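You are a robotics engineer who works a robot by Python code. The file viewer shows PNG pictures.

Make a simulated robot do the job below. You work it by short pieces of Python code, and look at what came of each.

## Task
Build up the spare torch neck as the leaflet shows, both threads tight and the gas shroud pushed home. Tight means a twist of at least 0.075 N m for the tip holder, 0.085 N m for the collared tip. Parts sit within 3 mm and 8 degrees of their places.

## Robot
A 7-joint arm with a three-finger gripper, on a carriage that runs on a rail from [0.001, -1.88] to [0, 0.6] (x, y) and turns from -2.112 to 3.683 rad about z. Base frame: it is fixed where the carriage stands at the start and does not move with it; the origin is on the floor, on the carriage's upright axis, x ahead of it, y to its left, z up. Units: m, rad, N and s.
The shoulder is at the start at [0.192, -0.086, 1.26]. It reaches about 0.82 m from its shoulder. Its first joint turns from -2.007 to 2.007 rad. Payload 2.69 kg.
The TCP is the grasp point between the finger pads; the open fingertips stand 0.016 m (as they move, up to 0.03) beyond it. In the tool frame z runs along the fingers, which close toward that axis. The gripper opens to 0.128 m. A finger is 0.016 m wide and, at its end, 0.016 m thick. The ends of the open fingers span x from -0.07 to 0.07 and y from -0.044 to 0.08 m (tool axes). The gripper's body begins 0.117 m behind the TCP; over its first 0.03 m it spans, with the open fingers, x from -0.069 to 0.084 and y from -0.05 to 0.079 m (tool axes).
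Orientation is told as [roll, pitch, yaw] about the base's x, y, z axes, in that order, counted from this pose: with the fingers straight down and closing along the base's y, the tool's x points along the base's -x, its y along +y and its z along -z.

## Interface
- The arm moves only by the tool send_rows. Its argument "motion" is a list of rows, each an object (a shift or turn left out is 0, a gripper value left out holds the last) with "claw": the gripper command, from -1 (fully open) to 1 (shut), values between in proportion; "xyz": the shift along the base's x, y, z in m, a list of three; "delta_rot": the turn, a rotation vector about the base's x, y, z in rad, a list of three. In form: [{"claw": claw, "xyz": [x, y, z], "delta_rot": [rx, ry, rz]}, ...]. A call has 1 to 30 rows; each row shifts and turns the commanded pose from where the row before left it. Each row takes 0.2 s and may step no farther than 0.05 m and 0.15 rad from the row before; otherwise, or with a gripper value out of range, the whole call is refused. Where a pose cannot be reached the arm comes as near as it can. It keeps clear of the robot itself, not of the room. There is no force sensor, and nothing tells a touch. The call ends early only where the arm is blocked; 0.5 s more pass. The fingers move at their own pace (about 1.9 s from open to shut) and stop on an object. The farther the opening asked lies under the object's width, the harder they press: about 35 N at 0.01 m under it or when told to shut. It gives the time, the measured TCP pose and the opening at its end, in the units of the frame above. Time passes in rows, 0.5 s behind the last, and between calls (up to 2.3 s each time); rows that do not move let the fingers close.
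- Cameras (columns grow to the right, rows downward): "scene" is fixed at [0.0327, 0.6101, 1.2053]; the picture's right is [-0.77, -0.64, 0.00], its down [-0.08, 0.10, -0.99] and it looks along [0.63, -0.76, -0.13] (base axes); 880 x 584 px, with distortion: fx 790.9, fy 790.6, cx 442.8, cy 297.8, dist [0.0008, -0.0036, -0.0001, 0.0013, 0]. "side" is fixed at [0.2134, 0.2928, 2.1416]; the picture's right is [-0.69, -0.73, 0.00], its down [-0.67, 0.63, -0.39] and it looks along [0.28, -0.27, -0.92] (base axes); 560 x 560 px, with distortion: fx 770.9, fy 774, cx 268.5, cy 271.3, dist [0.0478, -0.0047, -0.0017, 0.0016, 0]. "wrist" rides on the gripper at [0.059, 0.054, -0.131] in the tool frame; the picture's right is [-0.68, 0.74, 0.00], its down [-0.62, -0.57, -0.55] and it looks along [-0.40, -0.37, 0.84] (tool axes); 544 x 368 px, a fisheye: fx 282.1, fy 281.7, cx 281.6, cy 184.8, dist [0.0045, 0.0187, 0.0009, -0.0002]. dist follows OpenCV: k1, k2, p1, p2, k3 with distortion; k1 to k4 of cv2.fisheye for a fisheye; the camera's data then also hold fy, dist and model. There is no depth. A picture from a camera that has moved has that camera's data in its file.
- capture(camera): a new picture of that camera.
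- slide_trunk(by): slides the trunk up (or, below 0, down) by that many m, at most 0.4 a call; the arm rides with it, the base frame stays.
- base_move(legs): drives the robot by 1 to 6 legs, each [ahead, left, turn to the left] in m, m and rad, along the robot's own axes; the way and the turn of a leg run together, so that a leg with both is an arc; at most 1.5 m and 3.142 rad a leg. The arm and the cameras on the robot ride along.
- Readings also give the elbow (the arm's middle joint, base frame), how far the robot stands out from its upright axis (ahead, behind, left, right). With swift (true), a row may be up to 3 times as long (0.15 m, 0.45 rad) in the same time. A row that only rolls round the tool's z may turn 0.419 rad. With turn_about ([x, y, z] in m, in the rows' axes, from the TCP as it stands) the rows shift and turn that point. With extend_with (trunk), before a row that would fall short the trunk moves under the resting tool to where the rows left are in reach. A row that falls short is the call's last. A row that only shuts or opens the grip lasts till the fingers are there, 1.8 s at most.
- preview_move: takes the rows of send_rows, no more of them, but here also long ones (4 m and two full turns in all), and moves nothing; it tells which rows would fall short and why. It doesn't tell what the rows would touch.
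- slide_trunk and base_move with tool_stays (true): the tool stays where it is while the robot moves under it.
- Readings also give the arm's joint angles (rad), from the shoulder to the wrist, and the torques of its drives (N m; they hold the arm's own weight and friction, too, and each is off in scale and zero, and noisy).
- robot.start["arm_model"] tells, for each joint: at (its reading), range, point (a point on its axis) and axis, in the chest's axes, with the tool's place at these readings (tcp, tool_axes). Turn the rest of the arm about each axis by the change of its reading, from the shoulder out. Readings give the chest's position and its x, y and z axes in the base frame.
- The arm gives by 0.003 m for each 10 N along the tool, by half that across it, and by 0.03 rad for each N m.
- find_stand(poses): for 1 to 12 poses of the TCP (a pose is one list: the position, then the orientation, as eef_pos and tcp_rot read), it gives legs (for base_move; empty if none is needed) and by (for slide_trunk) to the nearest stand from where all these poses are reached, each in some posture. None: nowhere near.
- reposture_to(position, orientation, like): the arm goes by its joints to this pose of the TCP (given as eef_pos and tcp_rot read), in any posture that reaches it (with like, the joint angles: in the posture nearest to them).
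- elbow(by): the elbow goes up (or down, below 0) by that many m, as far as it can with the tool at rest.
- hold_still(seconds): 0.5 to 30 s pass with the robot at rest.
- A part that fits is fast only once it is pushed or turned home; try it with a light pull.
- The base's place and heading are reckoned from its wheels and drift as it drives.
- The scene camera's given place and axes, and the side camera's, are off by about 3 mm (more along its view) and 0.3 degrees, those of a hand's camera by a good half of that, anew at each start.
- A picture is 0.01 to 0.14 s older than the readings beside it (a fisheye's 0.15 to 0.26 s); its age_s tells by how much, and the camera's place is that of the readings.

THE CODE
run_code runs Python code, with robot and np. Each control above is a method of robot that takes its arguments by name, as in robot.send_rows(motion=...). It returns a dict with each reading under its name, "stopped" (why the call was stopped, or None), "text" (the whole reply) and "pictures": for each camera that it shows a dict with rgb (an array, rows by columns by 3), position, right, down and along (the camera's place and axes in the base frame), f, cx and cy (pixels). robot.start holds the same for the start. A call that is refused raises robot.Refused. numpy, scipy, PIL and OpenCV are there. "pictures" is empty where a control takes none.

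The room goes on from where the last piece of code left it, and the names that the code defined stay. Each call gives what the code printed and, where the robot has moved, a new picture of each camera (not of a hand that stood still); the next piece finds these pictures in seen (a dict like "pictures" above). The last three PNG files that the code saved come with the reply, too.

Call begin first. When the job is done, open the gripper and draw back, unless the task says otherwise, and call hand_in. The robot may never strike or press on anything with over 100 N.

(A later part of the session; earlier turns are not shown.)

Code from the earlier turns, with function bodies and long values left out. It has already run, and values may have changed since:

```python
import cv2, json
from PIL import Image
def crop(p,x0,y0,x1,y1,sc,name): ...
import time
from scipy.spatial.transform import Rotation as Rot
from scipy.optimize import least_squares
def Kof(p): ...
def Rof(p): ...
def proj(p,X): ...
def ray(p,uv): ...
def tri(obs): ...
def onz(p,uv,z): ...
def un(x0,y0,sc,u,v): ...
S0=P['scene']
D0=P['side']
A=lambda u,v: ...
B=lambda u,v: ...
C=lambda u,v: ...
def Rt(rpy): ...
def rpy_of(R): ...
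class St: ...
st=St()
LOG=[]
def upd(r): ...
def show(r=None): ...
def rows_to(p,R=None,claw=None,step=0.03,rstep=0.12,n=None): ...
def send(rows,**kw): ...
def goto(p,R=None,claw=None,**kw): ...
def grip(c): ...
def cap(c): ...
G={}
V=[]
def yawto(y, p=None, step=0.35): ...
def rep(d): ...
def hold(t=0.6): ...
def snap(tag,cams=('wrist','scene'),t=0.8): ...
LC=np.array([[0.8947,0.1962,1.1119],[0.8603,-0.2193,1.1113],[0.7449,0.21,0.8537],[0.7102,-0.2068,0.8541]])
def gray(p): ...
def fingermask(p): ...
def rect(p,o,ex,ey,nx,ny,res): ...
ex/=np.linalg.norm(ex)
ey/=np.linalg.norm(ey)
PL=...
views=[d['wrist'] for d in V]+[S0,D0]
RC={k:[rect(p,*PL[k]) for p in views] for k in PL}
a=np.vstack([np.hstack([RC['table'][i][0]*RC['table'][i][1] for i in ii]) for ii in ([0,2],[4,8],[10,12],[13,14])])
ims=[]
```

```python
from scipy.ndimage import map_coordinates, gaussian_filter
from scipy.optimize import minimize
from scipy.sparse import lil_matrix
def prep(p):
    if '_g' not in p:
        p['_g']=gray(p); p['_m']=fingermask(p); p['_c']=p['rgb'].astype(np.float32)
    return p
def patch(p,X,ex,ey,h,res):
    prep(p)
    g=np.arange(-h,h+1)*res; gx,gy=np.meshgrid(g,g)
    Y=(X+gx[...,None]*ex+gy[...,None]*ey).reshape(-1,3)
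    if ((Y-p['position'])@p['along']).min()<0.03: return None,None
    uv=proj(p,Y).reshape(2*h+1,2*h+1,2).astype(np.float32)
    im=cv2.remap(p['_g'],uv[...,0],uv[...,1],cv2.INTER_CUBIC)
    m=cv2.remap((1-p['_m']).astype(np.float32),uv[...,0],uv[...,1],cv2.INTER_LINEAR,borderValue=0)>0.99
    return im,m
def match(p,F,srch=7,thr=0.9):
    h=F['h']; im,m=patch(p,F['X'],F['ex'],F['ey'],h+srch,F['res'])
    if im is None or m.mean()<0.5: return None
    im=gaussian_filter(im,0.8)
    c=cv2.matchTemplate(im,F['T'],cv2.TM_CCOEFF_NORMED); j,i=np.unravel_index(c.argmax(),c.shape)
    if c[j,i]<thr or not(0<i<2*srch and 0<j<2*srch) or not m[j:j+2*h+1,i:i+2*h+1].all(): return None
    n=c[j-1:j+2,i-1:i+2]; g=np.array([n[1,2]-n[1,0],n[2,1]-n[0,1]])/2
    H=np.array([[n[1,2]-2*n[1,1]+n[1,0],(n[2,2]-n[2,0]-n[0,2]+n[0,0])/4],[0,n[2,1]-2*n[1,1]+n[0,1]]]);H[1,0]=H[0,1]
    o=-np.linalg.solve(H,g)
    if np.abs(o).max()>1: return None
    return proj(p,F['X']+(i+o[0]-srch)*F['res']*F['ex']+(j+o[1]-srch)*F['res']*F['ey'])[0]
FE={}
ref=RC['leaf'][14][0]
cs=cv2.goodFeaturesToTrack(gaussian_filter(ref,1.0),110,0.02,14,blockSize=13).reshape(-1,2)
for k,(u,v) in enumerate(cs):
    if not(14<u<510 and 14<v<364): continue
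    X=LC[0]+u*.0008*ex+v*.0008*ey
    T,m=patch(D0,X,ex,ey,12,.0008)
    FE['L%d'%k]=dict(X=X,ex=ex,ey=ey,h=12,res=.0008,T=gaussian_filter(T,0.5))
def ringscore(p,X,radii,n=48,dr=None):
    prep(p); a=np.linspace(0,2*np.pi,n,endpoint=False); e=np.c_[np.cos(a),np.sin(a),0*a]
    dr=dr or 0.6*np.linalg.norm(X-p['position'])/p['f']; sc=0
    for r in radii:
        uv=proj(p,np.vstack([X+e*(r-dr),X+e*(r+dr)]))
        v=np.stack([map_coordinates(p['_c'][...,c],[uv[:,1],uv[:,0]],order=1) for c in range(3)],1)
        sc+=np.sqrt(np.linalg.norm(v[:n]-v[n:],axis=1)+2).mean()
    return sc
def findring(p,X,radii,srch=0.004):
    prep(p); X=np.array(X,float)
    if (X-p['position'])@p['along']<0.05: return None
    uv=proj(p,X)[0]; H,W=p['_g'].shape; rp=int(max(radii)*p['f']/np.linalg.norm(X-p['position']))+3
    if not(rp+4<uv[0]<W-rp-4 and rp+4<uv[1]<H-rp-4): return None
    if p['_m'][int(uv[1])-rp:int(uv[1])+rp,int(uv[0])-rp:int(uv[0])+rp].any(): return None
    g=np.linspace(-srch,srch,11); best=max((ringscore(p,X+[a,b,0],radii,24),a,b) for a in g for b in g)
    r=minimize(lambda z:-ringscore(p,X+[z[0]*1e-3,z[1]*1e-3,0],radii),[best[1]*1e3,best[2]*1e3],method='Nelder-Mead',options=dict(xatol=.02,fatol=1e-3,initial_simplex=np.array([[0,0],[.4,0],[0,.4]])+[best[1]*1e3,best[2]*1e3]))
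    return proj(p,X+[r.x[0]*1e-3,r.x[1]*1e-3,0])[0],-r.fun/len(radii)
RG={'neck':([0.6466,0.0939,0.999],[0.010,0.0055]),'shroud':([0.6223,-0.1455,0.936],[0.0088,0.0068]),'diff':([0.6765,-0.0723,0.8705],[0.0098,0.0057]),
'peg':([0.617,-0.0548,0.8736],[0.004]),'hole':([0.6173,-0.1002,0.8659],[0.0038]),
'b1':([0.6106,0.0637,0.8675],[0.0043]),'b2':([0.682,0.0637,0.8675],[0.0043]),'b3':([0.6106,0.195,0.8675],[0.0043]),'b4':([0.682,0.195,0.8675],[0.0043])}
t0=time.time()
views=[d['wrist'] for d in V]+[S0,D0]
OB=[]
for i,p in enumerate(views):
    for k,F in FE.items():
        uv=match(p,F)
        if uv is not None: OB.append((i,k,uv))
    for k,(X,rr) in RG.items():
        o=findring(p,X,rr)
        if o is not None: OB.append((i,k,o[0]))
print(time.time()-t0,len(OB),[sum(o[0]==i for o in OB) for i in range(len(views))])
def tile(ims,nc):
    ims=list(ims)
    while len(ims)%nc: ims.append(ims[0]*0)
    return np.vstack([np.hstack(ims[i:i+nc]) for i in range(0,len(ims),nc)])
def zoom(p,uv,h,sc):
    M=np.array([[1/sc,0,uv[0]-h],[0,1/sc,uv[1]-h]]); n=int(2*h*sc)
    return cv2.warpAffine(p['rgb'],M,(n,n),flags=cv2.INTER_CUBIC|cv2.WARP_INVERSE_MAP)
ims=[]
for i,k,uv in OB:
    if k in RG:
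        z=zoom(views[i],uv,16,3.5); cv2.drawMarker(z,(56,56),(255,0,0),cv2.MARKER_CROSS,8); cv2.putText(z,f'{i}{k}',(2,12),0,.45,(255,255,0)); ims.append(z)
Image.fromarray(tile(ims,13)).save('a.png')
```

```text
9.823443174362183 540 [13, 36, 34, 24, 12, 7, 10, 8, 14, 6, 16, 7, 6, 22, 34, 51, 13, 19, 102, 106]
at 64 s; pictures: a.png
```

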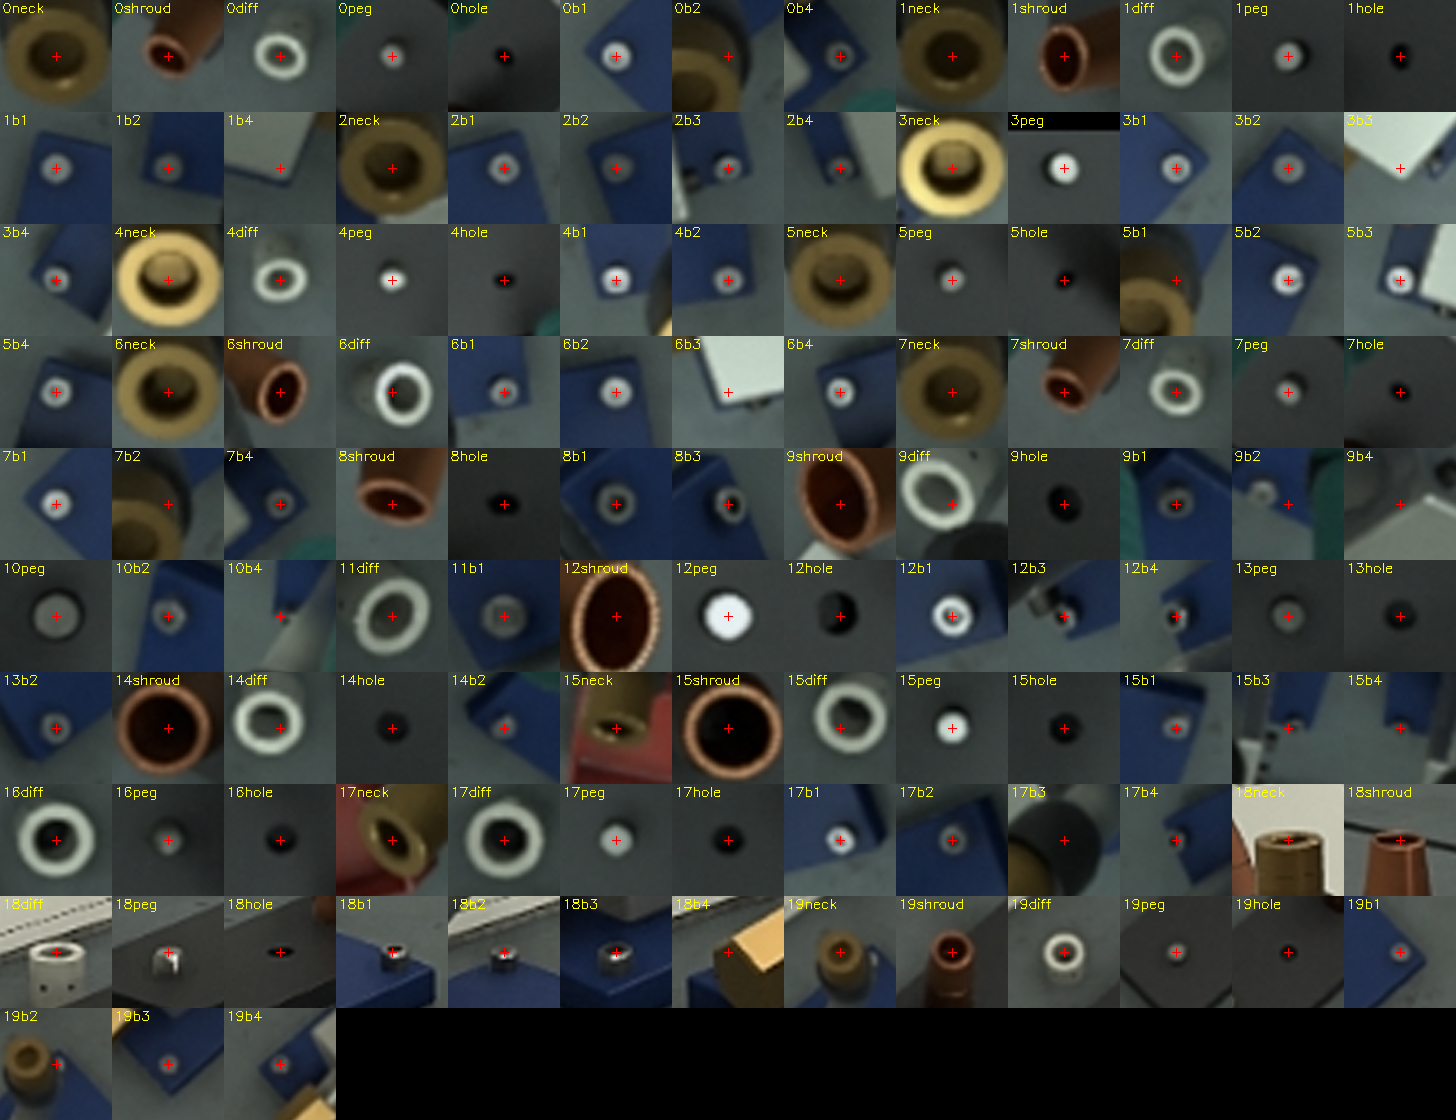

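```python
bad={(0,'b2'),(1,'b4'),(3,'b3'),(5,'b1'),(6,'b3'),(7,'b2'),(9,'b4'),(10,'b4'),(17,'b3'),(18,'b4'),(19,'b2'),(12,'b3'),(12,'b4'),(2,'b4'),(2,'b3'),(15,'b3'),(15,'b4'),(18,'peg')}
M0p=np.mean([d['R'].T@(d['wrist']['position']-d['p']) for d in V],0)
M0R=Rot.from_matrix([Rof(d['wrist'])@d['R'] for d in V]).mean().as_matrix()   # rows: cam axes in tool frame
print(M0p,M0R)
def rv(v): return Rot.from_rotvec(v).as_matrix()
def setcam(p,pos,R):
    q=dict(p); q['position']=np.array(pos); q['right'],q['down'],q['along']=R; return q
CV=list(V); NV=len(CV)
def BA(OB,X0):
    names=sorted({k for i,k,uv in OB if sum(o[1]==k for o in OB)>=3}); idx={k:j for j,k in enumerate(names)}
    ob=[o for o in OB if o[1] in idx]
    byv={i:(np.array([idx[k] for j,k,uv in ob if j==i]),np.array([uv for j,k,uv in ob if j==i]),np.array([0.25 if k[0]=='L' else 0.25 for j,k,uv in ob if j==i])) for i in range(NV+2)}
    n0=6*(NV+3); Xi=np.array([X0[k] for k in names])
    def cams(x):
        m=x[:6]; Mp=M0p+m[:3]*1e-3; MR=M0R@rv(m[3:]*1e-3).T; out=[]
        for i in range(NV+2):
            z=x[6+6*i:12+6*i]*1e-3
            if i<NV:
                d=CV[i]; R=rv(z[3:])@d['R']; out.append(setcam(d['wrist'],d['p']+z[:3]+R@Mp,MR@R.T))
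            else:
                p=[S0,D0][i-NV]; out.append(setcam(p,p['position']+z[:3],Rof(p)@rv(z[3:]).T))
        return out,Mp,MR
    sg=np.r_[[2,2,2,3,3,3],np.tile([.5,.5,.5,1.2,1.2,1.2],NV),np.tile([3,3,3,5,5,5],2)]
    def res(x):
        cs,_,_=cams(x); X=Xi+x[n0:].reshape(-1,3)*1e-3; r=[x[:n0]/sg]
        for i,c in enumerate(cs):
            j,uv,s_=byv[i]; e=(proj(c,X[j])-uv)/s_[:,None]; nn=np.linalg.norm(e,axis=1,keepdims=True)+1e-9
            r.append((e*np.sqrt(4*np.log1p(nn**2/4))/nn).ravel())
        return np.concatenate(r)
    x=np.zeros(n0+3*len(names)); m=len(res(x)); S=lil_matrix((m,len(x)),dtype=int)
    for a in range(n0): S[a,a]=1
    row=n0
    for i in range(NV+2):
        for j in byv[i][0]:
            S[row:row+2,6+6*i:12+6*i]=1; S[row:row+2,n0+3*j:n0+3*j+3]=1
            if i<NV: S[row:row+2,:6]=1
            row+=2
    from scipy.optimize._numdiff import approx_derivative,group_columns
    grp=group_columns(S)
    r=least_squares(res,x,jac=lambda x:approx_derivative(res,x,method='2-point',abs_step=1e-4,sparsity=(S,grp)).toarray(),max_nfev=60)
    cs,Mp,MR=cams(r.x); X=Xi+r.x[n0:].reshape(-1,3)*1e-3
    e=[np.linalg.norm(proj(cs[i],X[idx[k]])[0]-uv) for i,k,uv in ob]
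    print('median px',np.median(e),'n>1',np.sum(np.array(e)>1),len(e))
    return cs,Mp,MR,dict(zip(names,X)),r.x[:n0].reshape(-1,6)
X0={k:F['X'] for k,F in FE.items()}; X0.update({k:np.array(v[0]) for k,v in RG.items()})
t0=time.time()
cs,Mp,MR,XM,dz=BA([o for o in OB if (o[0],o[1]) not in bad],X0)
print(time.time()-t0); print(dz.round(2)); 
for k in RG: print(k,XM[k])
```

```text
[ 0.0588  0.0535 -0.1313] [[-0.6762  0.7367 -0.0003]
 [-0.616  -0.5656 -0.5483]
 [-0.4041 -0.3706  0.8363]]
median px 0.07219931215279977 n>1 10 458
9.513684511184692
[[-0.26 -0.48  0.62 -0.39 -1.14 -1.98]
 [ 0.29 -0.78 -0.56  0.13  0.41  0.08]
 [ 0.29 -0.66 -0.28 -0.35 -0.31  1.38]
 [-0.38 -0.88 -0.45  0.45  0.64  0.04]
 [-0.13  0.62  0.32 -0.52  0.28  0.38]
 [ 0.34  0.98 -0.12 -0.78 -0.32  0.62]
 [ 0.34  0.2  -0.14 -0.18 -0.62 -0.18]
 [ 0.14  0.46  0.3  -0.02 -0.42 -0.37]
 [ 0.38 -0.01 -0.06  0.1   0.29  1.08]
 [-0.34  0.16  0.56  0.25 -0.28 -0.31]
 [-0.59 -0.01  0.49  0.37 -0.07 -0.48]
 [-0.77 -0.08  1.02  0.81 -0.75  0.88]
 [-0.3  -0.05  0.44 -0.14 -0.23 -0.31]
 [-0.62 -0.16  0.36 -0.12 -0.53 -0.69]
 [-0.2  -0.8   0.28 -0.63  0.06 -1.06]
 [ 0.67  0.77 -0.63 -0.97 -0.26  0.14]
 [ 0.46  0.21 -0.25  1.19 -0.12 -0.69]
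 [ 0.97  0.84 -0.64  0.53 -0.74  0.  ]
 [-0.46 -0.86 -0.66 -0.33  0.38 -0.19]
 [-4.41  2.14  0.51  0.37 -2.51 -4.6 ]
 [ 1.72 -0.36  0.42 -1.59  1.59 -2.88]]
neck [0.6449 0.0907 0.9994]
shroud [ 0.6202 -0.1502  0.9344]
diff [ 0.6751 -0.0771  0.8693]
peg [ 0.6152 -0.0592  0.8725]
hole [ 0.615  -0.1042  0.8654]
b1 [0.6092 0.0596 0.8671]
b2 [0.6812 0.0597 0.8671]
b3 [0.6089 0.1913 0.8665]
b4 [0.6812 0.1917 0.8673]
at 64 s; pictures: none, as the robot has not moved
```

```python
for it in range(1):
    # refit leaflet plane and templates
    L=np.array([XM[k] for k in FE if k in XM]); c0=np.median(L,0); 
    for _ in range(3):
        u,s_,vt=np.linalg.svd(L-L.mean(0)); nrm=vt[2]; e=(L-L.mean(0))@nrm; c0=L.mean(0); L=L[np.abs(e)<max(2.5*e.std(),1e-4)]
    print('plane sd',e.std())
    for k,F in FE.items():
        uv=proj(D0,F['X'])[0] if 'uv' not in F else F['uv']; F['uv']=uv
        dd=ray(cs[-1],uv); F['X']=cs[-1]['position']+dd*((c0-cs[-1]['position'])@nrm)/(dd@nrm)
        F['ex']=ex-nrm*(ex@nrm); F['ey']=ey-nrm*(ey@nrm)
        F['T']=gaussian_filter(patch(cs[-1],F['X'],F['ex'],F['ey'],12,.0008)[0],0.5)
    OB=[]
    for i,p in enumerate(cs):
        for k,F in FE.items():
            uv=match(p,F,srch=3)
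            if uv is not None: OB.append((i,k,uv))
        for k,(X,rr) in RG.items():
            o=findring(p,XM[k],rr,srch=0.001)
            if o is not None and (i,k) not in bad: OB.append((i,k,o[0]))
    X0={k:F['X'] for k,F in FE.items()}; X0.update({k:XM[k] for k in RG})
    cs,Mp,MR,XM,dz=BA(OB,X0)
for k in RG: print(k,XM[k]*1e3)
print(dz[0],dz[-2:],Mp)
for i,d in enumerate(CV):
    d['W']=cs[i]; d['tR']=rv(dz[i+1,3:]*1e-3)@d['R']; d['tp']=d['p']+dz[i+1,:3]*1e-3
    print(d['tag'],'true-cmd',((d['tp']-d['cp'])*1e3).round(2),'true-read',dz[i+1,:3].round(2),'rot-cmd',(Rot.from_matrix(d['tR']@d['cR'].T).as_rotvec()*1e3).round(1))
SC,SD=cs[-2],cs[-1]
def fixed(p): 
    c=SC if p['rgb'].shape[1]==880 else SD
    q={k:v for k,v in p.items() if not k.startswith('_')}
    return setcam(q,c['position'],Rof(c))
def basis(a):
    a=np.array(a,float);a/=np.linalg.norm(a); t=np.array([1.,0,0]) if abs(a[0])<.8 else np.array([0,1.,0])
    e1=np.cross(a,t);e1/=np.linalg.norm(e1); return a,e1,np.cross(a,e1)
def circ(c,a,r,n=48):
    a,e1,e2=basis(a); t=np.linspace(0,2*np.pi,n+1); return c+r*(np.outer(np.cos(t),e1)+np.outer(np.sin(t),e2))
def solid(p,o,a,prof,rings=None):
    # polylines of a solid of revolution: prof=[(s,r),...] in m
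    a=basis(a)[0]; out=[]
    for j,(s_,r) in enumerate(prof):
        if rings is None or j in rings: out.append(circ(o+a*s_,a,r))
    v=np.cross(a,o-p['position']); v/=np.linalg.norm(v)
    for sg in(1,-1): out.append(np.array([o+a*s_+sg*v*r for s_,r in prof]))
    return out
def over(p,center,h,sc,lines=(),col=(255,40,40),gain=1.0):
    uv=proj(p,center)[0] if len(center)==3 else np.array(center,float)
    z=np.clip(zoom(p,uv,h,sc)*gain,0,255).astype(np.uint8)
    for l in lines:
        q=(proj(p,l)-(uv-h))*sc
        cv2.polylines(z,[(q*16).astype(np.int32)],False,col,1,cv2.LINE_AA,4)
    return z
def save(im,n='a.png'): Image.fromarray(im).save(n)
def tipz(op):
    r=op/2; return 0.0293-0.075*(1-np.sqrt(1-((r-0.022)/0.075)**2))
def fingers(p,tp,tR,op,zt=None):
    r=op/2+0.008; zt=tipz(op) if zt is None else zt; out=[]
    for an in(90,210,330):
        c=tp+tR@np.array([r*np.cos(np.radians(an)),r*np.sin(np.radians(an)),zt])
        out+=solid(p,c,-tR[:,2],[(0,.008),(.025,.008)],rings=[0])
    return out
ims=[]
for d in (CV[8],CV[10],CV[0]):
    ims.append(over(d['W'],(280,160),120 if d is CV[0] else 80,2 if d is CV[0] else 3,fingers(d['W'],d['tp'],d['tR'],d['open']),gain=1.5))
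for d in (CV[8],CV[10],CV[0]):
    sc_=fixed(d['scene']); ims.append(over(sc_,d['tp']+[0,0,-0.015],80 if d is CV[0] else 48,3 if d is CV[0] else 5,fingers(sc_,d['tp'],d['tR'],d['open']),gain=1.3))
save(tile(ims,3))
```

```text
plane sd 7.787579139706439e-05
median px 0.06442263001651542 n>1 7 728
neck [644.9401  90.756  999.4807]
shroud [ 619.6711 -150.7671  933.9917]
diff [675.1884 -77.2941 869.2927]
peg [615.2723 -59.2376 872.5594]
hole [ 615.0368 -104.2643  865.6164]
b1 [609.2187  59.6568 867.3667]
b2 [681.2275  59.7247 867.2775]
b3 [608.9781 191.5582 866.9962]
b4 [681.2152 191.5925 867.8434]
[-0.1995 -0.2369  0.4452  0.5021 -1.2974 -2.0904] [[-4.31    2.5291  0.3379  0.4059 -3.2313 -5.1829]
 [ 1.3168  0.392   0.2682 -1.9217  1.1    -3.6356]] [ 0.0586  0.0533 -0.1309]
n0 true-cmd [-0.    0.35 -0.74] true-read [ 0.3  -0.85 -0.64] rot-cmd [ 0.  -2.1 -1.4]
n1 true-cmd [-0.51  0.86 -0.32] true-read [ 0.19 -0.64 -0.22] rot-cmd [-0.1 -2.  -4.5]
n2 true-cmd [-0.86  0.31 -0.16] true-read [-0.36 -0.89 -0.36] rot-cmd [ 1.4 -4.  -3.1]
n3 true-cmd [-1.01 -0.71 -0.35] true-read [-0.11  0.69  0.35] rot-cmd [ 2.8 -1.3 -2.5]
n-1 true-cmd [-0.01 -0.3  -0.99] true-read [ 0.29  0.9  -0.09] rot-cmd [ 3.3 -3.   0.5]
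n-2 true-cmd [-0.93 -0.6  -0.18] true-read [ 0.37  0.3  -0.48] rot-cmd [-2.6 -3.4  1. ]
n-2.6 true-cmd [-0.46 -0.16 -0.41] true-read [0.14 0.54 0.19] rot-cmd [-2.  -2.5 -3.2]
n0 true-cmd [ 0.2   0.23 -0.45] true-read [ 0.5   0.13 -0.15] rot-cmd [ 5.4 -2.4 -1.4]
h0 true-cmd [-0.65 -0.19 -0.79] true-read [-0.55  0.01  0.61] rot-cmd [ 1.3 -0.9 -1.5]
h1.4 true-cmd [-0.65  0.51 -0.32] true-read [-0.95  0.21  0.98] rot-cmd [-2.8 -3.2 -4.4]
h2.8 true-cmd [-0.62  0.25 -0.54] true-read [-0.72 -0.05  0.96] rot-cmd [-1.8  4.4 -3.9]
h-1.3 true-cmd [ 0.08 -0.24 -0.67] true-read [-0.42 -0.04  0.63] rot-cmd [ 4.2 -1.4 -1. ]
h-2.6 true-cmd [-0.24 -0.02 -0.94] true-read [-0.34 -0.22  0.66] rot-cmd [ 2.3  0.4 -3.9]
b0 true-cmd [-0.4  -0.82 -0.21] true-read [-0.2  -0.92  0.49] rot-cmd [-1.5 -3.9 -5.2]
b1.4 true-cmd [-0.66  0.12  0.14] true-read [ 0.74  0.82 -0.76] rot-cmd [ 0.7 -3.5 -6.2]
b2.6 true-cmd [-0.57 -0.18  0.52] true-read [ 0.53  0.32 -0.48] rot-cmd [ 1.6 -1.8 -5.6]
b-1.3 true-cmd [-0.47  0.17 -0.12] true-read [ 1.13  0.57 -1.02] rot-cmd [-0.4 -1.9 -2.3]
b-2.6 true-cmd [ 0.06 -0.33 -0.17] true-read [-0.44 -0.93 -0.67] rot-cmd [ 0.7  4.3 -1. ]
at 64 s; pictures: a.png
```

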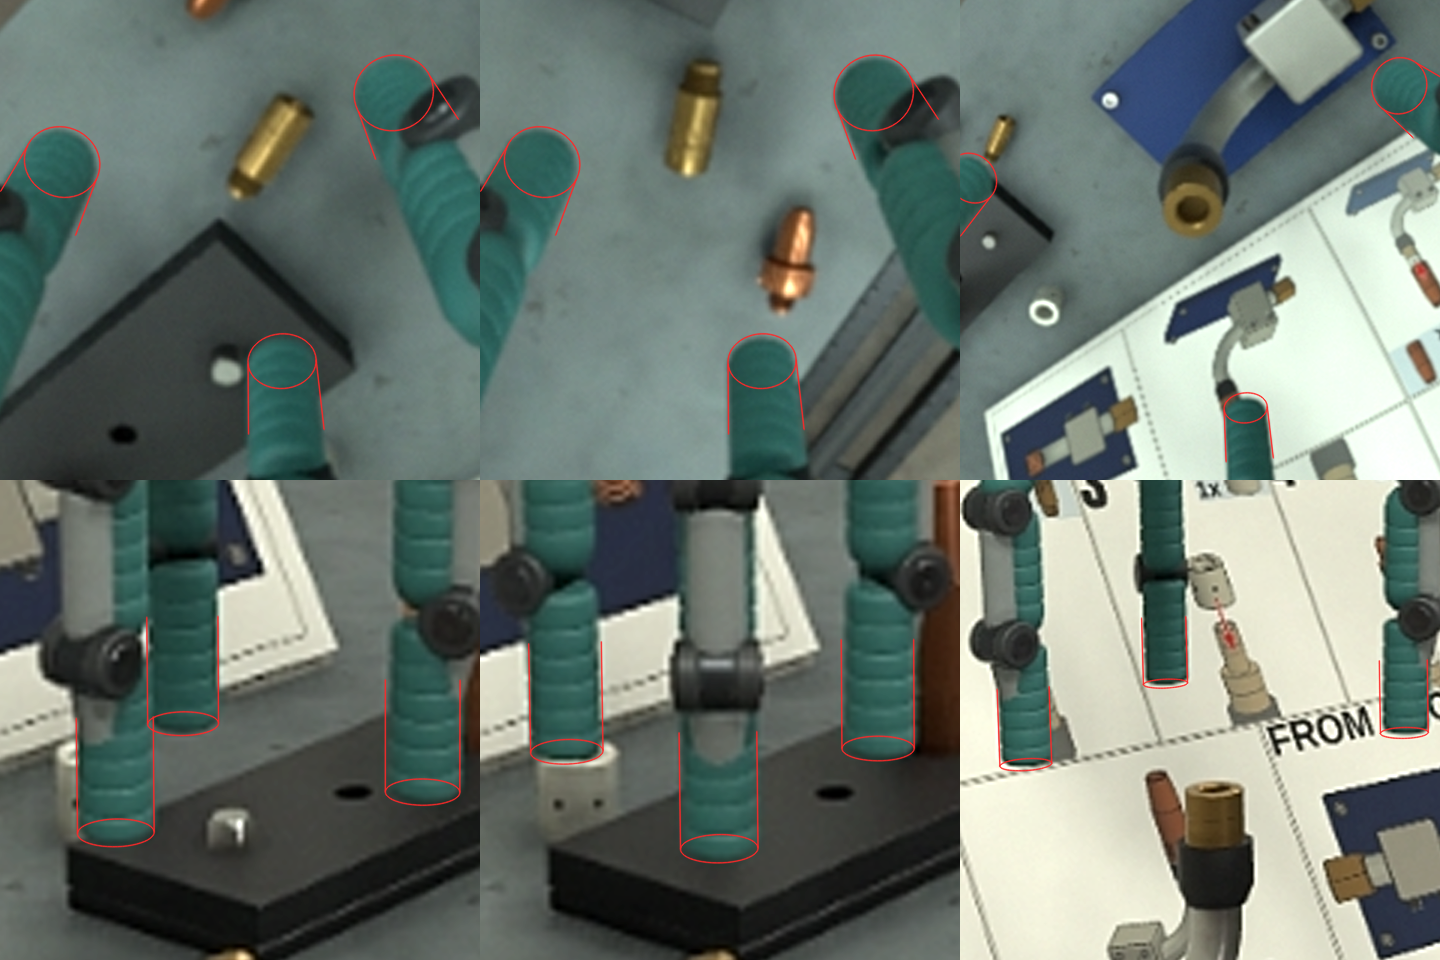

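```python
def rmask(p,o,a,prof,uv0,h,ss=4,blur=0.7):
    # soft silhouette of a solid of revolution in a (2h)x(2h) window whose corner pixel is uv0
    a=basis(a)[0]; m=np.zeros((2*h*ss,2*h*ss),np.uint8)
    pts=np.vstack([circ(o+a*s_,a,max(r,1e-5),24) for s_,r in prof]); q=(proj(p,pts)-uv0+0.5)*ss-0.5; q=q.reshape(len(prof),25,2)
    for j in range(len(prof)-1):
        hull=cv2.convexHull((q[j:j+2].reshape(-1,2)*16).astype(np.int32)); cv2.fillConvexPoly(m,hull,255,cv2.LINE_AA,4)
    m=cv2.resize(m.astype(np.float32)/255,(2*h,2*h),interpolation=cv2.INTER_AREA)
    return gaussian_filter(m,blur)
def chroma(p,uv0,h):
    c=p['rgb'][uv0[1]:uv0[1]+2*h,uv0[0]:uv0[0]+2*h].astype(np.float32)
    return (c[...,0]-c[...,2])/(c.sum(2)+30)
HV=[CV[i]['W'] for i in(8,9,10,11,12)]+[fixed(CV[12]['scene'])]
ims=[]
for X in([0.576,-0.008,0.855],[0.534,0.015,0.856]):
  for p in HV:
    uv0=(proj(p,X)[0]-30).astype(int); c=chroma(p,uv0,30)
    ims.append(np.repeat(cv2.resize(np.clip((c+.05)*900,0,255).astype(np.uint8),None,fx=4,fy=4,interpolation=cv2.INTER_CUBIC)[...,None],3,2))
  for p in HV: ims.append(over(p,X,30,4,gain=1.6))
save(tile(ims,6))
```

```text
at 64 s; pictures: a.png
```

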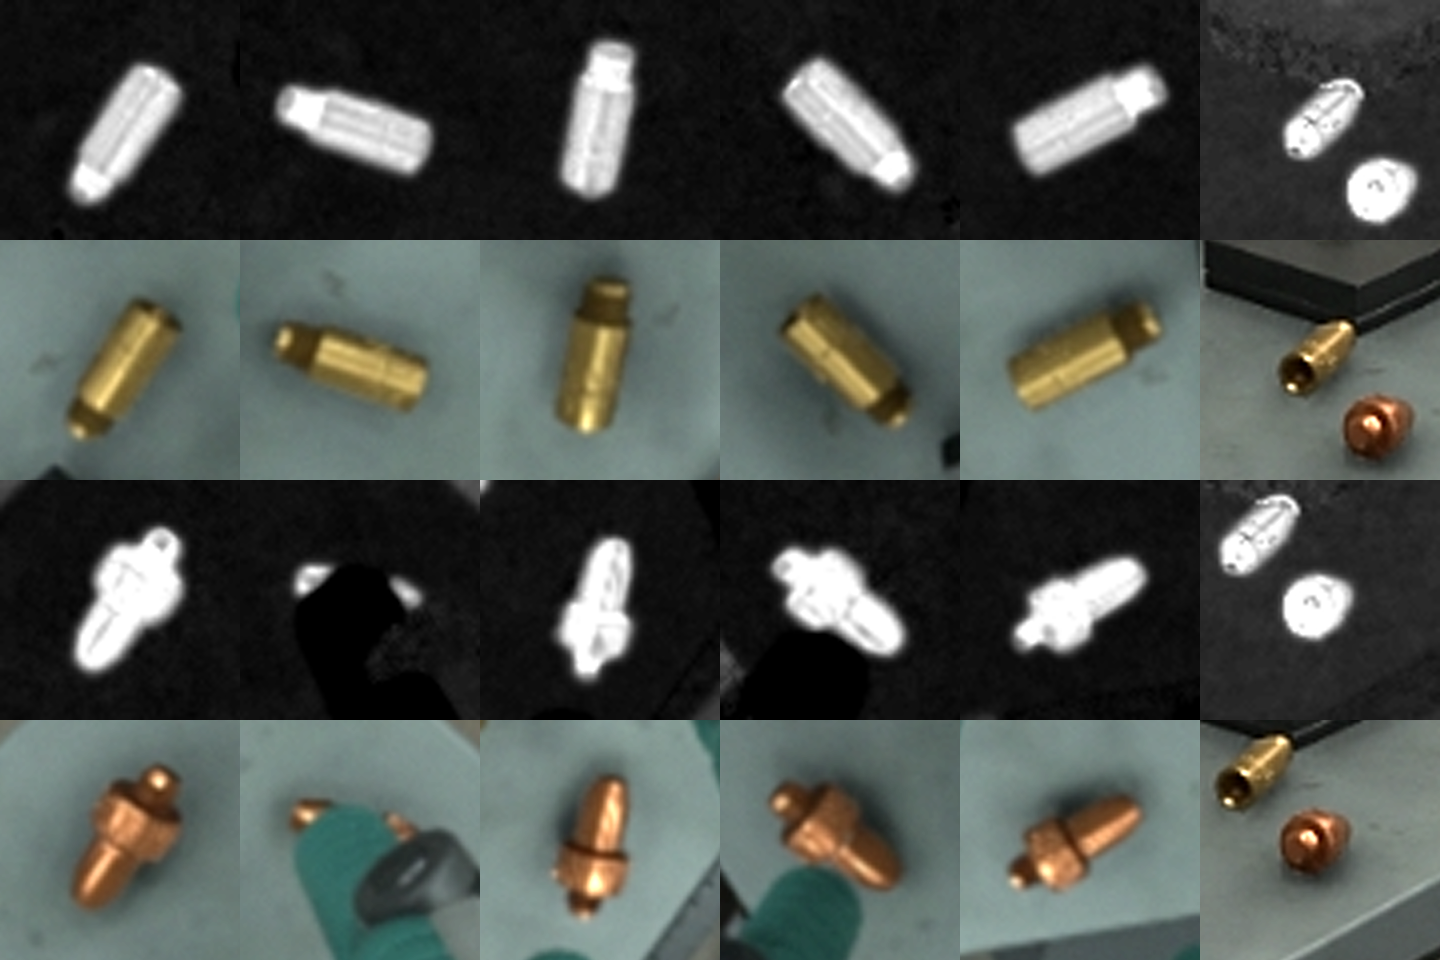

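```python
def soft(p,uv0,h,lo=-0.02,hi=0.17): return np.clip((chroma(p,uv0,h)-lo)/(hi-lo),0,1)
def axis_of(az,el): return np.array([np.cos(az)*np.cos(el),np.sin(az)*np.cos(el),np.sin(el)])
def hprof(z):  # s from the stub's end, mm
    rc,lc,rs,ls,rb,L=z; return [(s_*1e-3,r*1e-3) for s_,r in[(0,rc),(lc,rs),(ls,rs),(ls+.01,rb),(L,rb)]]
def tprof(z):
    rc,lc,rs,ls,r1,lk,rk,l2,rn,l3,rt,L=z; return [(s_*1e-3,r*1e-3) for s_,r in[(0,rc),(lc,rs),(ls,rs),(ls+.01,r1),(lk,rk),(l2,rk),(l2+.01,rn),(l3,rn),(L,rt)]]
def fitpart(views,pf,x0,h=30,free=None,ign=None):
    x0=np.array(x0,float); free=np.arange(len(x0)) if free is None else np.array(free)
    cen=x0[:3]*1e-3+axis_of(*np.radians(x0[3:5]))*0.015
    U=[(proj(p,cen)[0]-h).astype(int) for p in views]; T=[soft(p,u,h) for p,u in zip(views,U)]
    Wt=[1-cv2.erode(prep(p)['_m'],np.ones((3,3)))[u[1]:u[1]+2*h,u[0]:u[0]+2*h] for p,u in zip(views,U)]
    def full(z): x=x0.copy(); x[free]=z; return x
    def res(z):
        x=full(z); return np.concatenate([((rmask(p,x[:3]*1e-3,axis_of(*np.radians(x[3:5])),pf(x[5:]),u,h)-t)*w).ravel() for p,u,t,w in zip(views,U,T,Wt)])
    def jac(z):
        J=[]
        for i in range(len(z)):
            e=np.zeros(len(z)); e[i]=0.6 if free[i] in(3,4) else 0.2; J.append((res(z+e)-res(z-e))/(2*e[i]))
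        return np.array(J).T
    r=least_squares(res,x0[free],jac=jac,max_nfev=25); return full(r.x)
xh=fitpart(HV[:5],hprof,[581,-23,854.5,105,0,3,2,4.5,8,5.5,31]); print(xh)
xt=fitpart([HV[i] for i in(0,2,3,4)],tprof,[529,28,857,-70,-5,2,1.5,3,6,5,9,7,15,4.5,24,2.5,31]); print(xt)
ims=[]
for x,pf in((xh,hprof),(xt,tprof)):
  a=axis_of(*np.radians(x[3:5]))
  for p in [HV[i] for i in(0,2,3,5)]: ims.append(over(p,x[:3]*1e-3+a*.015,22,8,solid(p,x[:3]*1e-3,a,pf(x[5:])),col=(0,0,255),gain=1.6))
save(tile(ims,4))
```

```text
[581.878  -23.7257 855.6969 106.9595  -0.6228   3.0934   2.8499   4.3124   7.8689   5.658   29.1991]
[530.1685  30.1078 860.5314 -73.6005 -13.4488   2.5143   2.6406   3.5755   5.9426   5.8274   7.5525   7.5172  14.2404   5.0204  24.781    2.8656
  30.1138]
at 64 s; pictures: a.png
```

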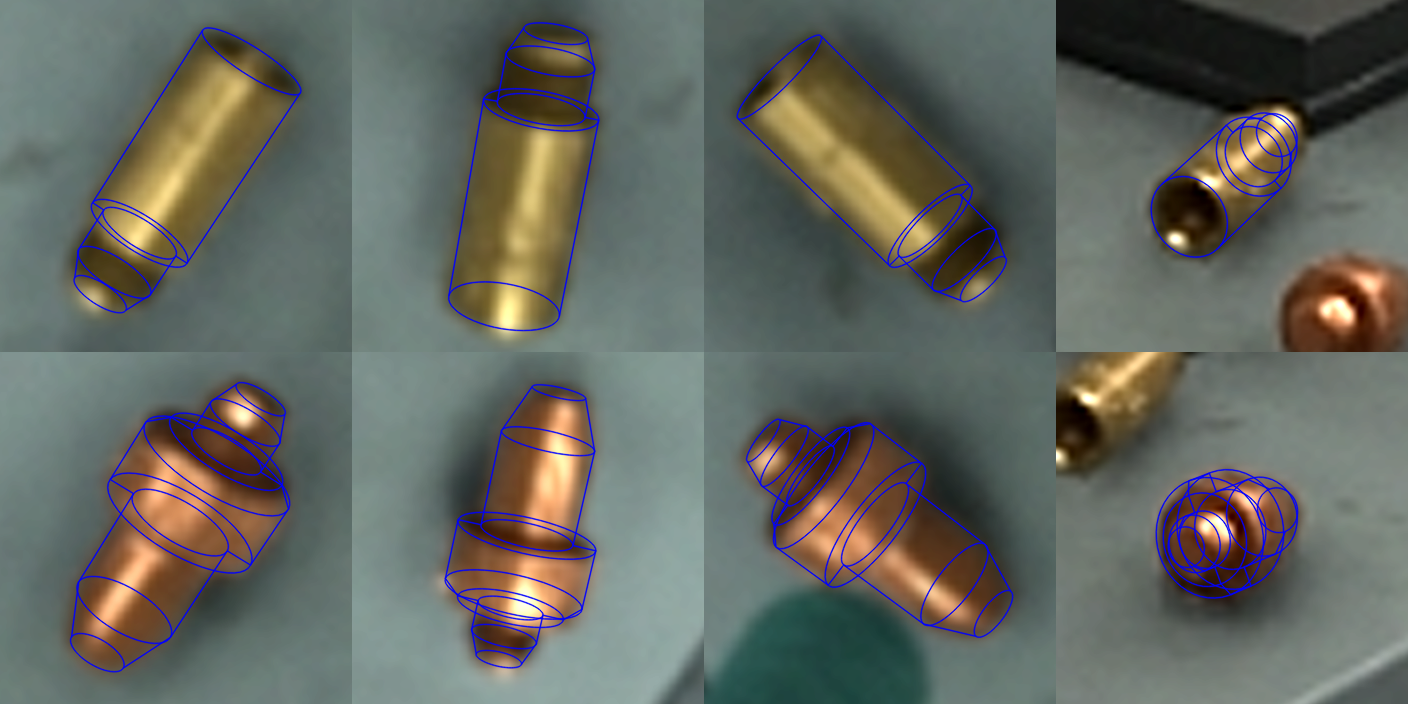

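```python
def radprof(p,X,rs):
    prep(p); a=np.linspace(0,2*np.pi,64,endpoint=False); e=np.c_[np.cos(a),np.sin(a),0*a]
    return np.array([map_coordinates(p['_g'],proj(p,X+e*r)[:,::-1].T,order=3).mean() for r in rs])
rs=np.arange(0.002,0.013,0.0001)
for k,ii in {'hole':[8,9,12,13,14,15,16,17],'peg':[10,12,15],'diff':[11,14,15,16,17],'neck':[3,4,5,6],'shroud':[12,14,15]}.items():
    for i in ii:
        g=np.gradient(radprof(cs[i],XM[k],rs)); print(k,i,'rise %.1f fall %.1f'%(rs[g.argmax()]*2e3,rs[g.argmin()]*2e3),end=' | ')
    print()
def Rzy(z,y):
    z=np.array(z,float);z/=np.linalg.norm(z);y=np.array(y,float);y-=z*(y@z);y/=np.linalg.norm(y);return np.c_[np.cross(y,z),y,z]
AM=robot.start['arm_model']
def fk(q,chest=None):
    T=np.eye(4); pts=[]
    for j in range(7):
        a=np.array(AM['axis'][j]);a/=np.linalg.norm(a);pt=np.array(AM['point'][j]);R=rv(a*(q[j]-AM['at'][j]))
        pts.append(T[:3,:3]@pt+T[:3,3]); M=np.eye(4);M[:3,:3]=R;M[:3,3]=pt-R@pt;T=T@M
    c=np.array(st.r['chest position'] if chest is None else chest)
    return T[:3,:3]@np.array(AM['tcp'])+T[:3,3]+c,T[:3,:3]@np.array(AM['tool_axes']).T,np.array(pts)+c
print(fk(st.r['joint angles'])[:2],st.r['eef_pos'])
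RH=Rzy([1,0,0],[0,0,1]); print(rpy_of(RH))
pk=[0.574,0.002,0.88]; pl=[0.59,-0.104,0.888]
print(robot.find_stand(poses=[pk+[0,0,0.297],pl+rpy_of(RH).tolist(),[0.59,-0.104,0.96]+rpy_of(RH).tolist()])['text'])
Ry=Rt([0,0,-np.pi/2])
rows=[{'xyz':(np.array([0.56,-0.06,1.0])-st.p).tolist()},{'delta_rot':[0,0,-np.pi/2]}]+[{'delta_rot':[0,-np.pi/12,0]}]*6+[{'xyz':[0.03,-0.044,-0.04]},{'xyz':[0,0,-0.072]}]
print(robot.preview_move(motion=rows)['text'])
```

```text
hole 8 rise 8.0 fall 13.8 | hole 9 rise 8.6 fall 12.6 | hole 12 rise 9.0 fall 5.0 | hole 13 rise 8.8 fall 4.2 | hole 14 rise 8.8 fall 4.6 | hole 15 rise 8.8 fall 4.0 | hole 16 rise 8.8 fall 4.0 | hole 17 rise 8.6 fall 4.0 | 
peg 10 rise 10.8 fall 8.2 | peg 12 rise 11.8 fall 8.6 | peg 15 rise 14.0 fall 8.6 | 
diff 11 rise 12.6 fall 20.2 | diff 14 rise 12.6 fall 20.4 | diff 15 rise 12.6 fall 20.4 | diff 16 rise 12.4 fall 20.4 | diff 17 rise 12.6 fall 20.4 | 
neck 3 rise 12.0 fall 19.8 | neck 4 rise 12.0 fall 19.6 | neck 5 rise 11.8 fall 19.2 | neck 6 rise 11.8 fall 19.4 | 
shroud 12 rise 16.0 fall 19.4 | shroud 14 rise 15.0 fall 20.0 | shroud 15 rise 15.2 fall 20.0 | 
(array([ 0.6253, -0.0884,  1.0094]), array([[-1.    , -0.0048,  0.0057],
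       [-0.0049,  1.    , -0.0034],
       [-0.0057, -0.0034, -1.    ]])) [0.6244, -0.0905, 1.0076]
[ 1.5708  0.     -1.5708]
legs: []
by: 0.0
every row is in reach
at 64 s; pictures: scene, wrist, side
```

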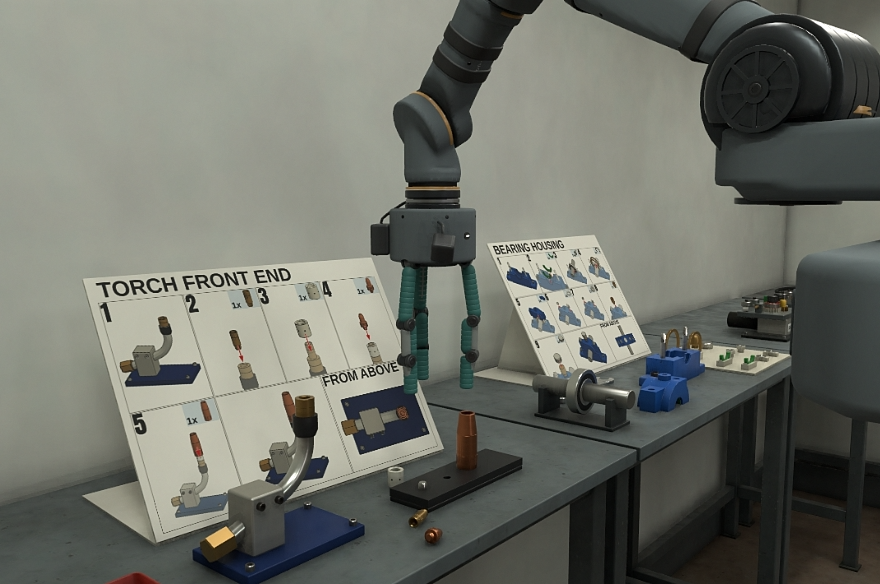

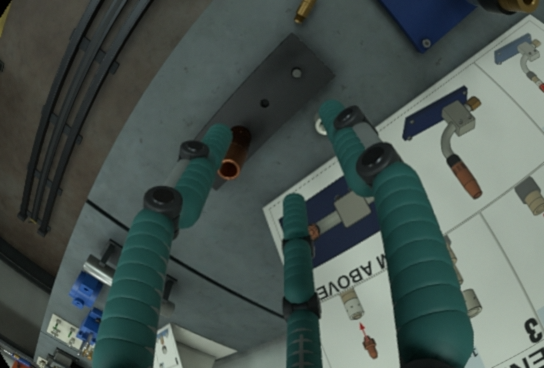

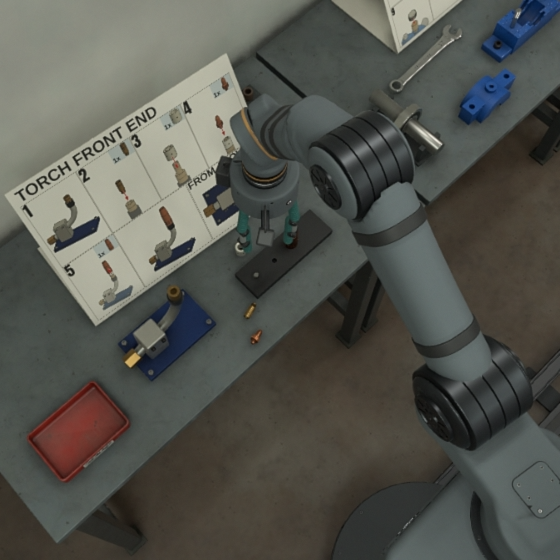

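```python
grip(0.7)
goto([0.56,-0.06,1.01],step=0.02); yawto(-np.pi/2)
for i in range(3):
    send([{'delta_rot':[0,-np.pi/36,0]}]*6); show(); print(st.r['elbow'],st.r['chest position'])
goto([0.59,-0.104,0.96],step=0.015); d=snap('lev'); show(); rep(d); print(fk(st.r['joint angles'])[2])
```

```text
t 69.7 pos [0.5592, -0.0608, 1.0093] rot [0.528, -0.002, -1.575] open 0.0188 
 q [1.225, -1.504, 0.749, 2.117, 0.634, -0.314, 1.358] tau [0.59, -0.38, -12.75, -2.67, -0.16, -0.88, 0.05] cmd [ 0.56 -0.06  1.01] [ 0.5236 -0.     -1.5708]
[0.3249, -0.0883, 1.4658] [-0.0, 0.0011, 1.2797]
t 71.4 pos [0.5592, -0.0598, 1.0096] rot [1.049, 0.003, -1.572] open 0.0188 
 q [1.614, -1.965, 1.038, 2.187, 0.71, -1.328, 1.979] tau [0.23, -0.2, -13.8, -1.9, 0.17, -1.67, 0.04] cmd [ 0.56 -0.06  1.01] [ 1.0472 -0.     -1.5708]
[0.3, -0.0663, 1.3847] [-0.001, 0.0001, 1.2686]
t 73.1 pos [0.5594, -0.0597, 1.0097] rot [1.567, 0.005, -1.574] open 0.0188 
 q [1.71, -2.089, 1.501, 1.915, 1.232, -2.295, 2.517] tau [0.65, -0.05, -13.86, -1.0, 0.41, -1.0, -0.06] cmd [ 0.56 -0.06  1.01] [ 1.5708 -0.     -1.5708]
[0.3053, -0.0489, 1.2424] [-0.0009, 0.0006, 1.2588]
t 75.4 pos [0.5907, -0.1038, 0.9602] rot [1.57, 0.005, -1.575] open 0.0188 
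 q [1.604, -1.813, 1.674, 1.707, 1.037, -2.265, 2.445] tau [0.26, 0.5, -13.72, -1.24, 0.14, -1.2, 0.01] cmd [ 0.59  -0.104  0.96 ] [ 1.5708 -0.     -1.5708]
lev p-cmd [0.7 0.2 0.2] rot [ 5.0017  0.7858 -4.2017] mount(cmd) [  58.3   53.  -131.1] mount(meas) [  57.8087   52.4064 -132.0848] q7 2.445
[[ 0.0593  0.0006  1.1587]
 [ 0.0541 -0.1563  1.2387]
 [ 0.0541 -0.1563  1.2587]
 [ 0.3301 -0.0978  1.1941]
 [ 0.3461 -0.0944  1.1133]
 [ 0.3094 -0.1022  0.9594]
 [ 0.3794 -0.1025  0.9592]]
at 75 s; pictures: scene, wrist, side
```

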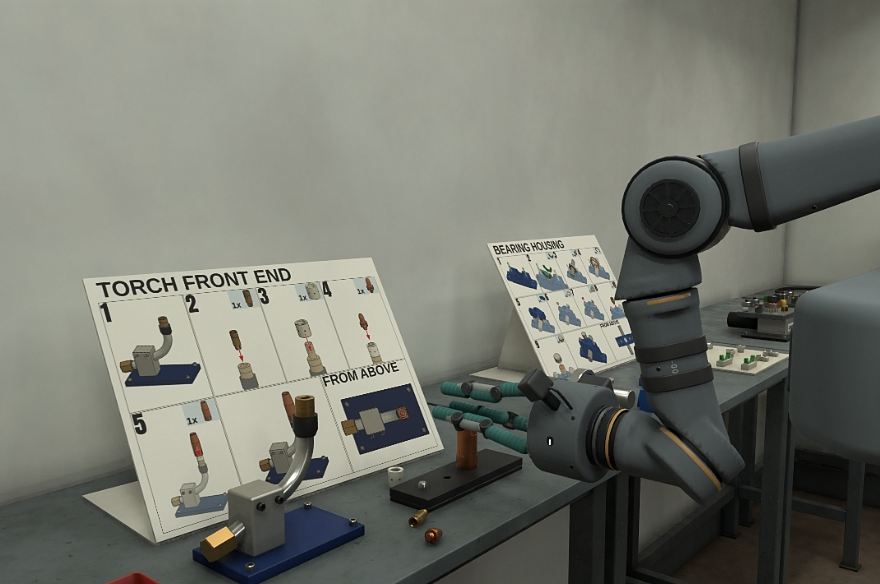

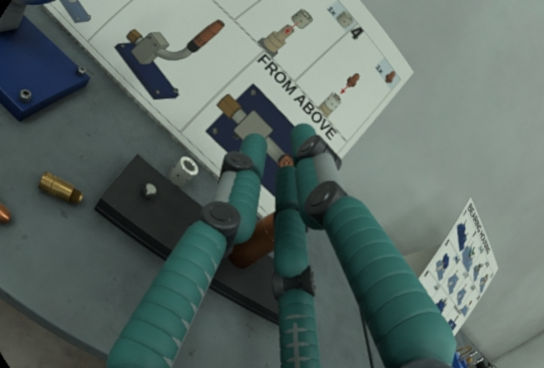

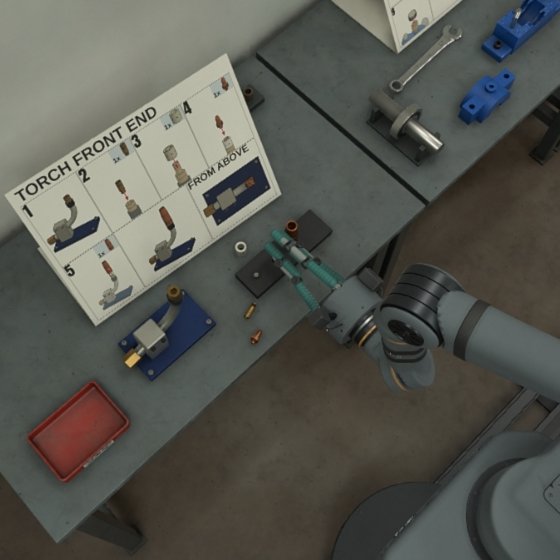

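```python
for k,F in FE.items():
    F['Xm']=XM.get(k)
RG['diff']=(RG['diff'][0],[0.0102,0.0063]); RG['hole']=(RG['hole'][0],[0.0044]); RG['peg']=(RG['peg'][0],[0.0043]); RG['neck']=(RG['neck'][0],[0.0099,0.006]); RG['shroud']=(RG['shroud'][0],[0.010,0.0076])
USE=['neck','shroud','diff','peg','hole','b1','b2','b3','b4']
def wcam(w,tp,tR): return setcam(prep(w),tp+tR@Mp,MR@tR.T)
def localize(d,verbose=True):
    p0=d['p']; tp,tR=p0.copy(),d['R'].copy()
    for it in range(2):
        c=wcam(d['wrist'],tp,tR); X=[];U=[]
        for k,F in FE.items():
            if F['Xm'] is None: continue
            uv=match(c,F,srch=5 if it==0 else 2)
            if uv is not None: X.append(F['Xm']);U.append(uv)
        for k in USE:
            dv=c['position']-XM[k]
            if dv[2]/np.linalg.norm(dv)<0.45: continue
            o=findring(c,XM[k],RG[k][1],srch=0.002 if it==0 else 0.0006)
            if o is not None: X.append(XM[k]);U.append(o[0])
        X=np.array(X);U=np.array(U)
        if len(X)<3: break
        def res(z):
            e=(proj(wcam(d['wrist'],p0+z[:3]*1e-3,rv(z[3:]*1e-3)@d['R']),X)-U)/0.2; nn=np.linalg.norm(e,axis=1,keepdims=True)+1e-9
            return np.r_[z/np.array([.7,.7,.7,1,1,1]),(e*np.sqrt(4*np.log1p(nn**2/4))/nn).ravel()]
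        z=least_squares(res,np.zeros(6),diff_step=None,x_scale=1.0).x; tp,tR=p0+z[:3]*1e-3,rv(z[3:]*1e-3)@d['R']
    d['tp'],d['tR']=tp,tR; d['W']=wcam(d['wrist'],tp,tR)
    if 'scene' in d: d['S']=fixed(d['scene'])
    if 'side' in d: d['D']=fixed(d['side'])
    if verbose:
        e=np.linalg.norm(proj(d['W'],X)-U,axis=1) if len(X)>=3 else [9]
        print(d['tag'],'n',len(X),'med %.2f'%np.median(e),'true',(tp*1e3).round(2),'true-cmd',((tp-d['cp'])*1e3).round(2),'true-read',((tp-p0)*1e3).round(2),'rot-cmd',(Rot.from_matrix(tR@d['cR'].T).as_rotvec()*1e3).round(1),'open',d['open'])
    return d
def look(tag,cams=('wrist','scene'),t=0.8): return localize(snap(tag,cams,t))
d=localize(V[-1]); c=d['tp']+d['tR'][:,2]*0.02
ims=[over(d['S'],c,30,8,fingers(d['S'],d['tp'],d['tR'],d['open']),gain=1.4),over(d['W'],c,40,6,fingers(d['W'],d['tp'],d['tR'],d['open']),gain=1.4)]
for cc in(0,0.5,0.8,1.0):
    r,p,w=G[cc]; p=fixed(p); tp=np.array(r['eef_pos']); tR=Rt(r['tcp_rot'])
    ims.append(over(p,tp+[0,0,-0.02],60 if cc==0 else 40,4 if cc==0 else 6,fingers(p,tp,tR,r['opening']),gain=1.2))
save(tile(ims,3))
goto([0.56,-0.06,1.01],step=0.015); send([{'delta_rot':[0,np.pi/36,0]}]*18); show()
```

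```text
lev n 45 med 0.08 true [ 589.9 -103.7  959.7] true-cmd [-0.1  0.3 -0.3] true-read [-0.8  0.1 -0.5] rot-cmd [ 4.6  1.2 -3.7] open 0.0188
t 81.4 pos [0.5598, -0.0599, 1.009] rot [-0.002, -0.002, -1.572] open 0.0188 
 q [-0.042, 0.234, 0.63, 1.965, -0.168, 0.634, 1.222] tau [0.3, -0.22, -12.27, -2.67, 0.13, -0.02, -0.05] cmd [ 0.56 -0.06  1.01] [ 0.     -0.     -1.5708]
at 81 s; pictures: scene, wrist, side, a.png
```

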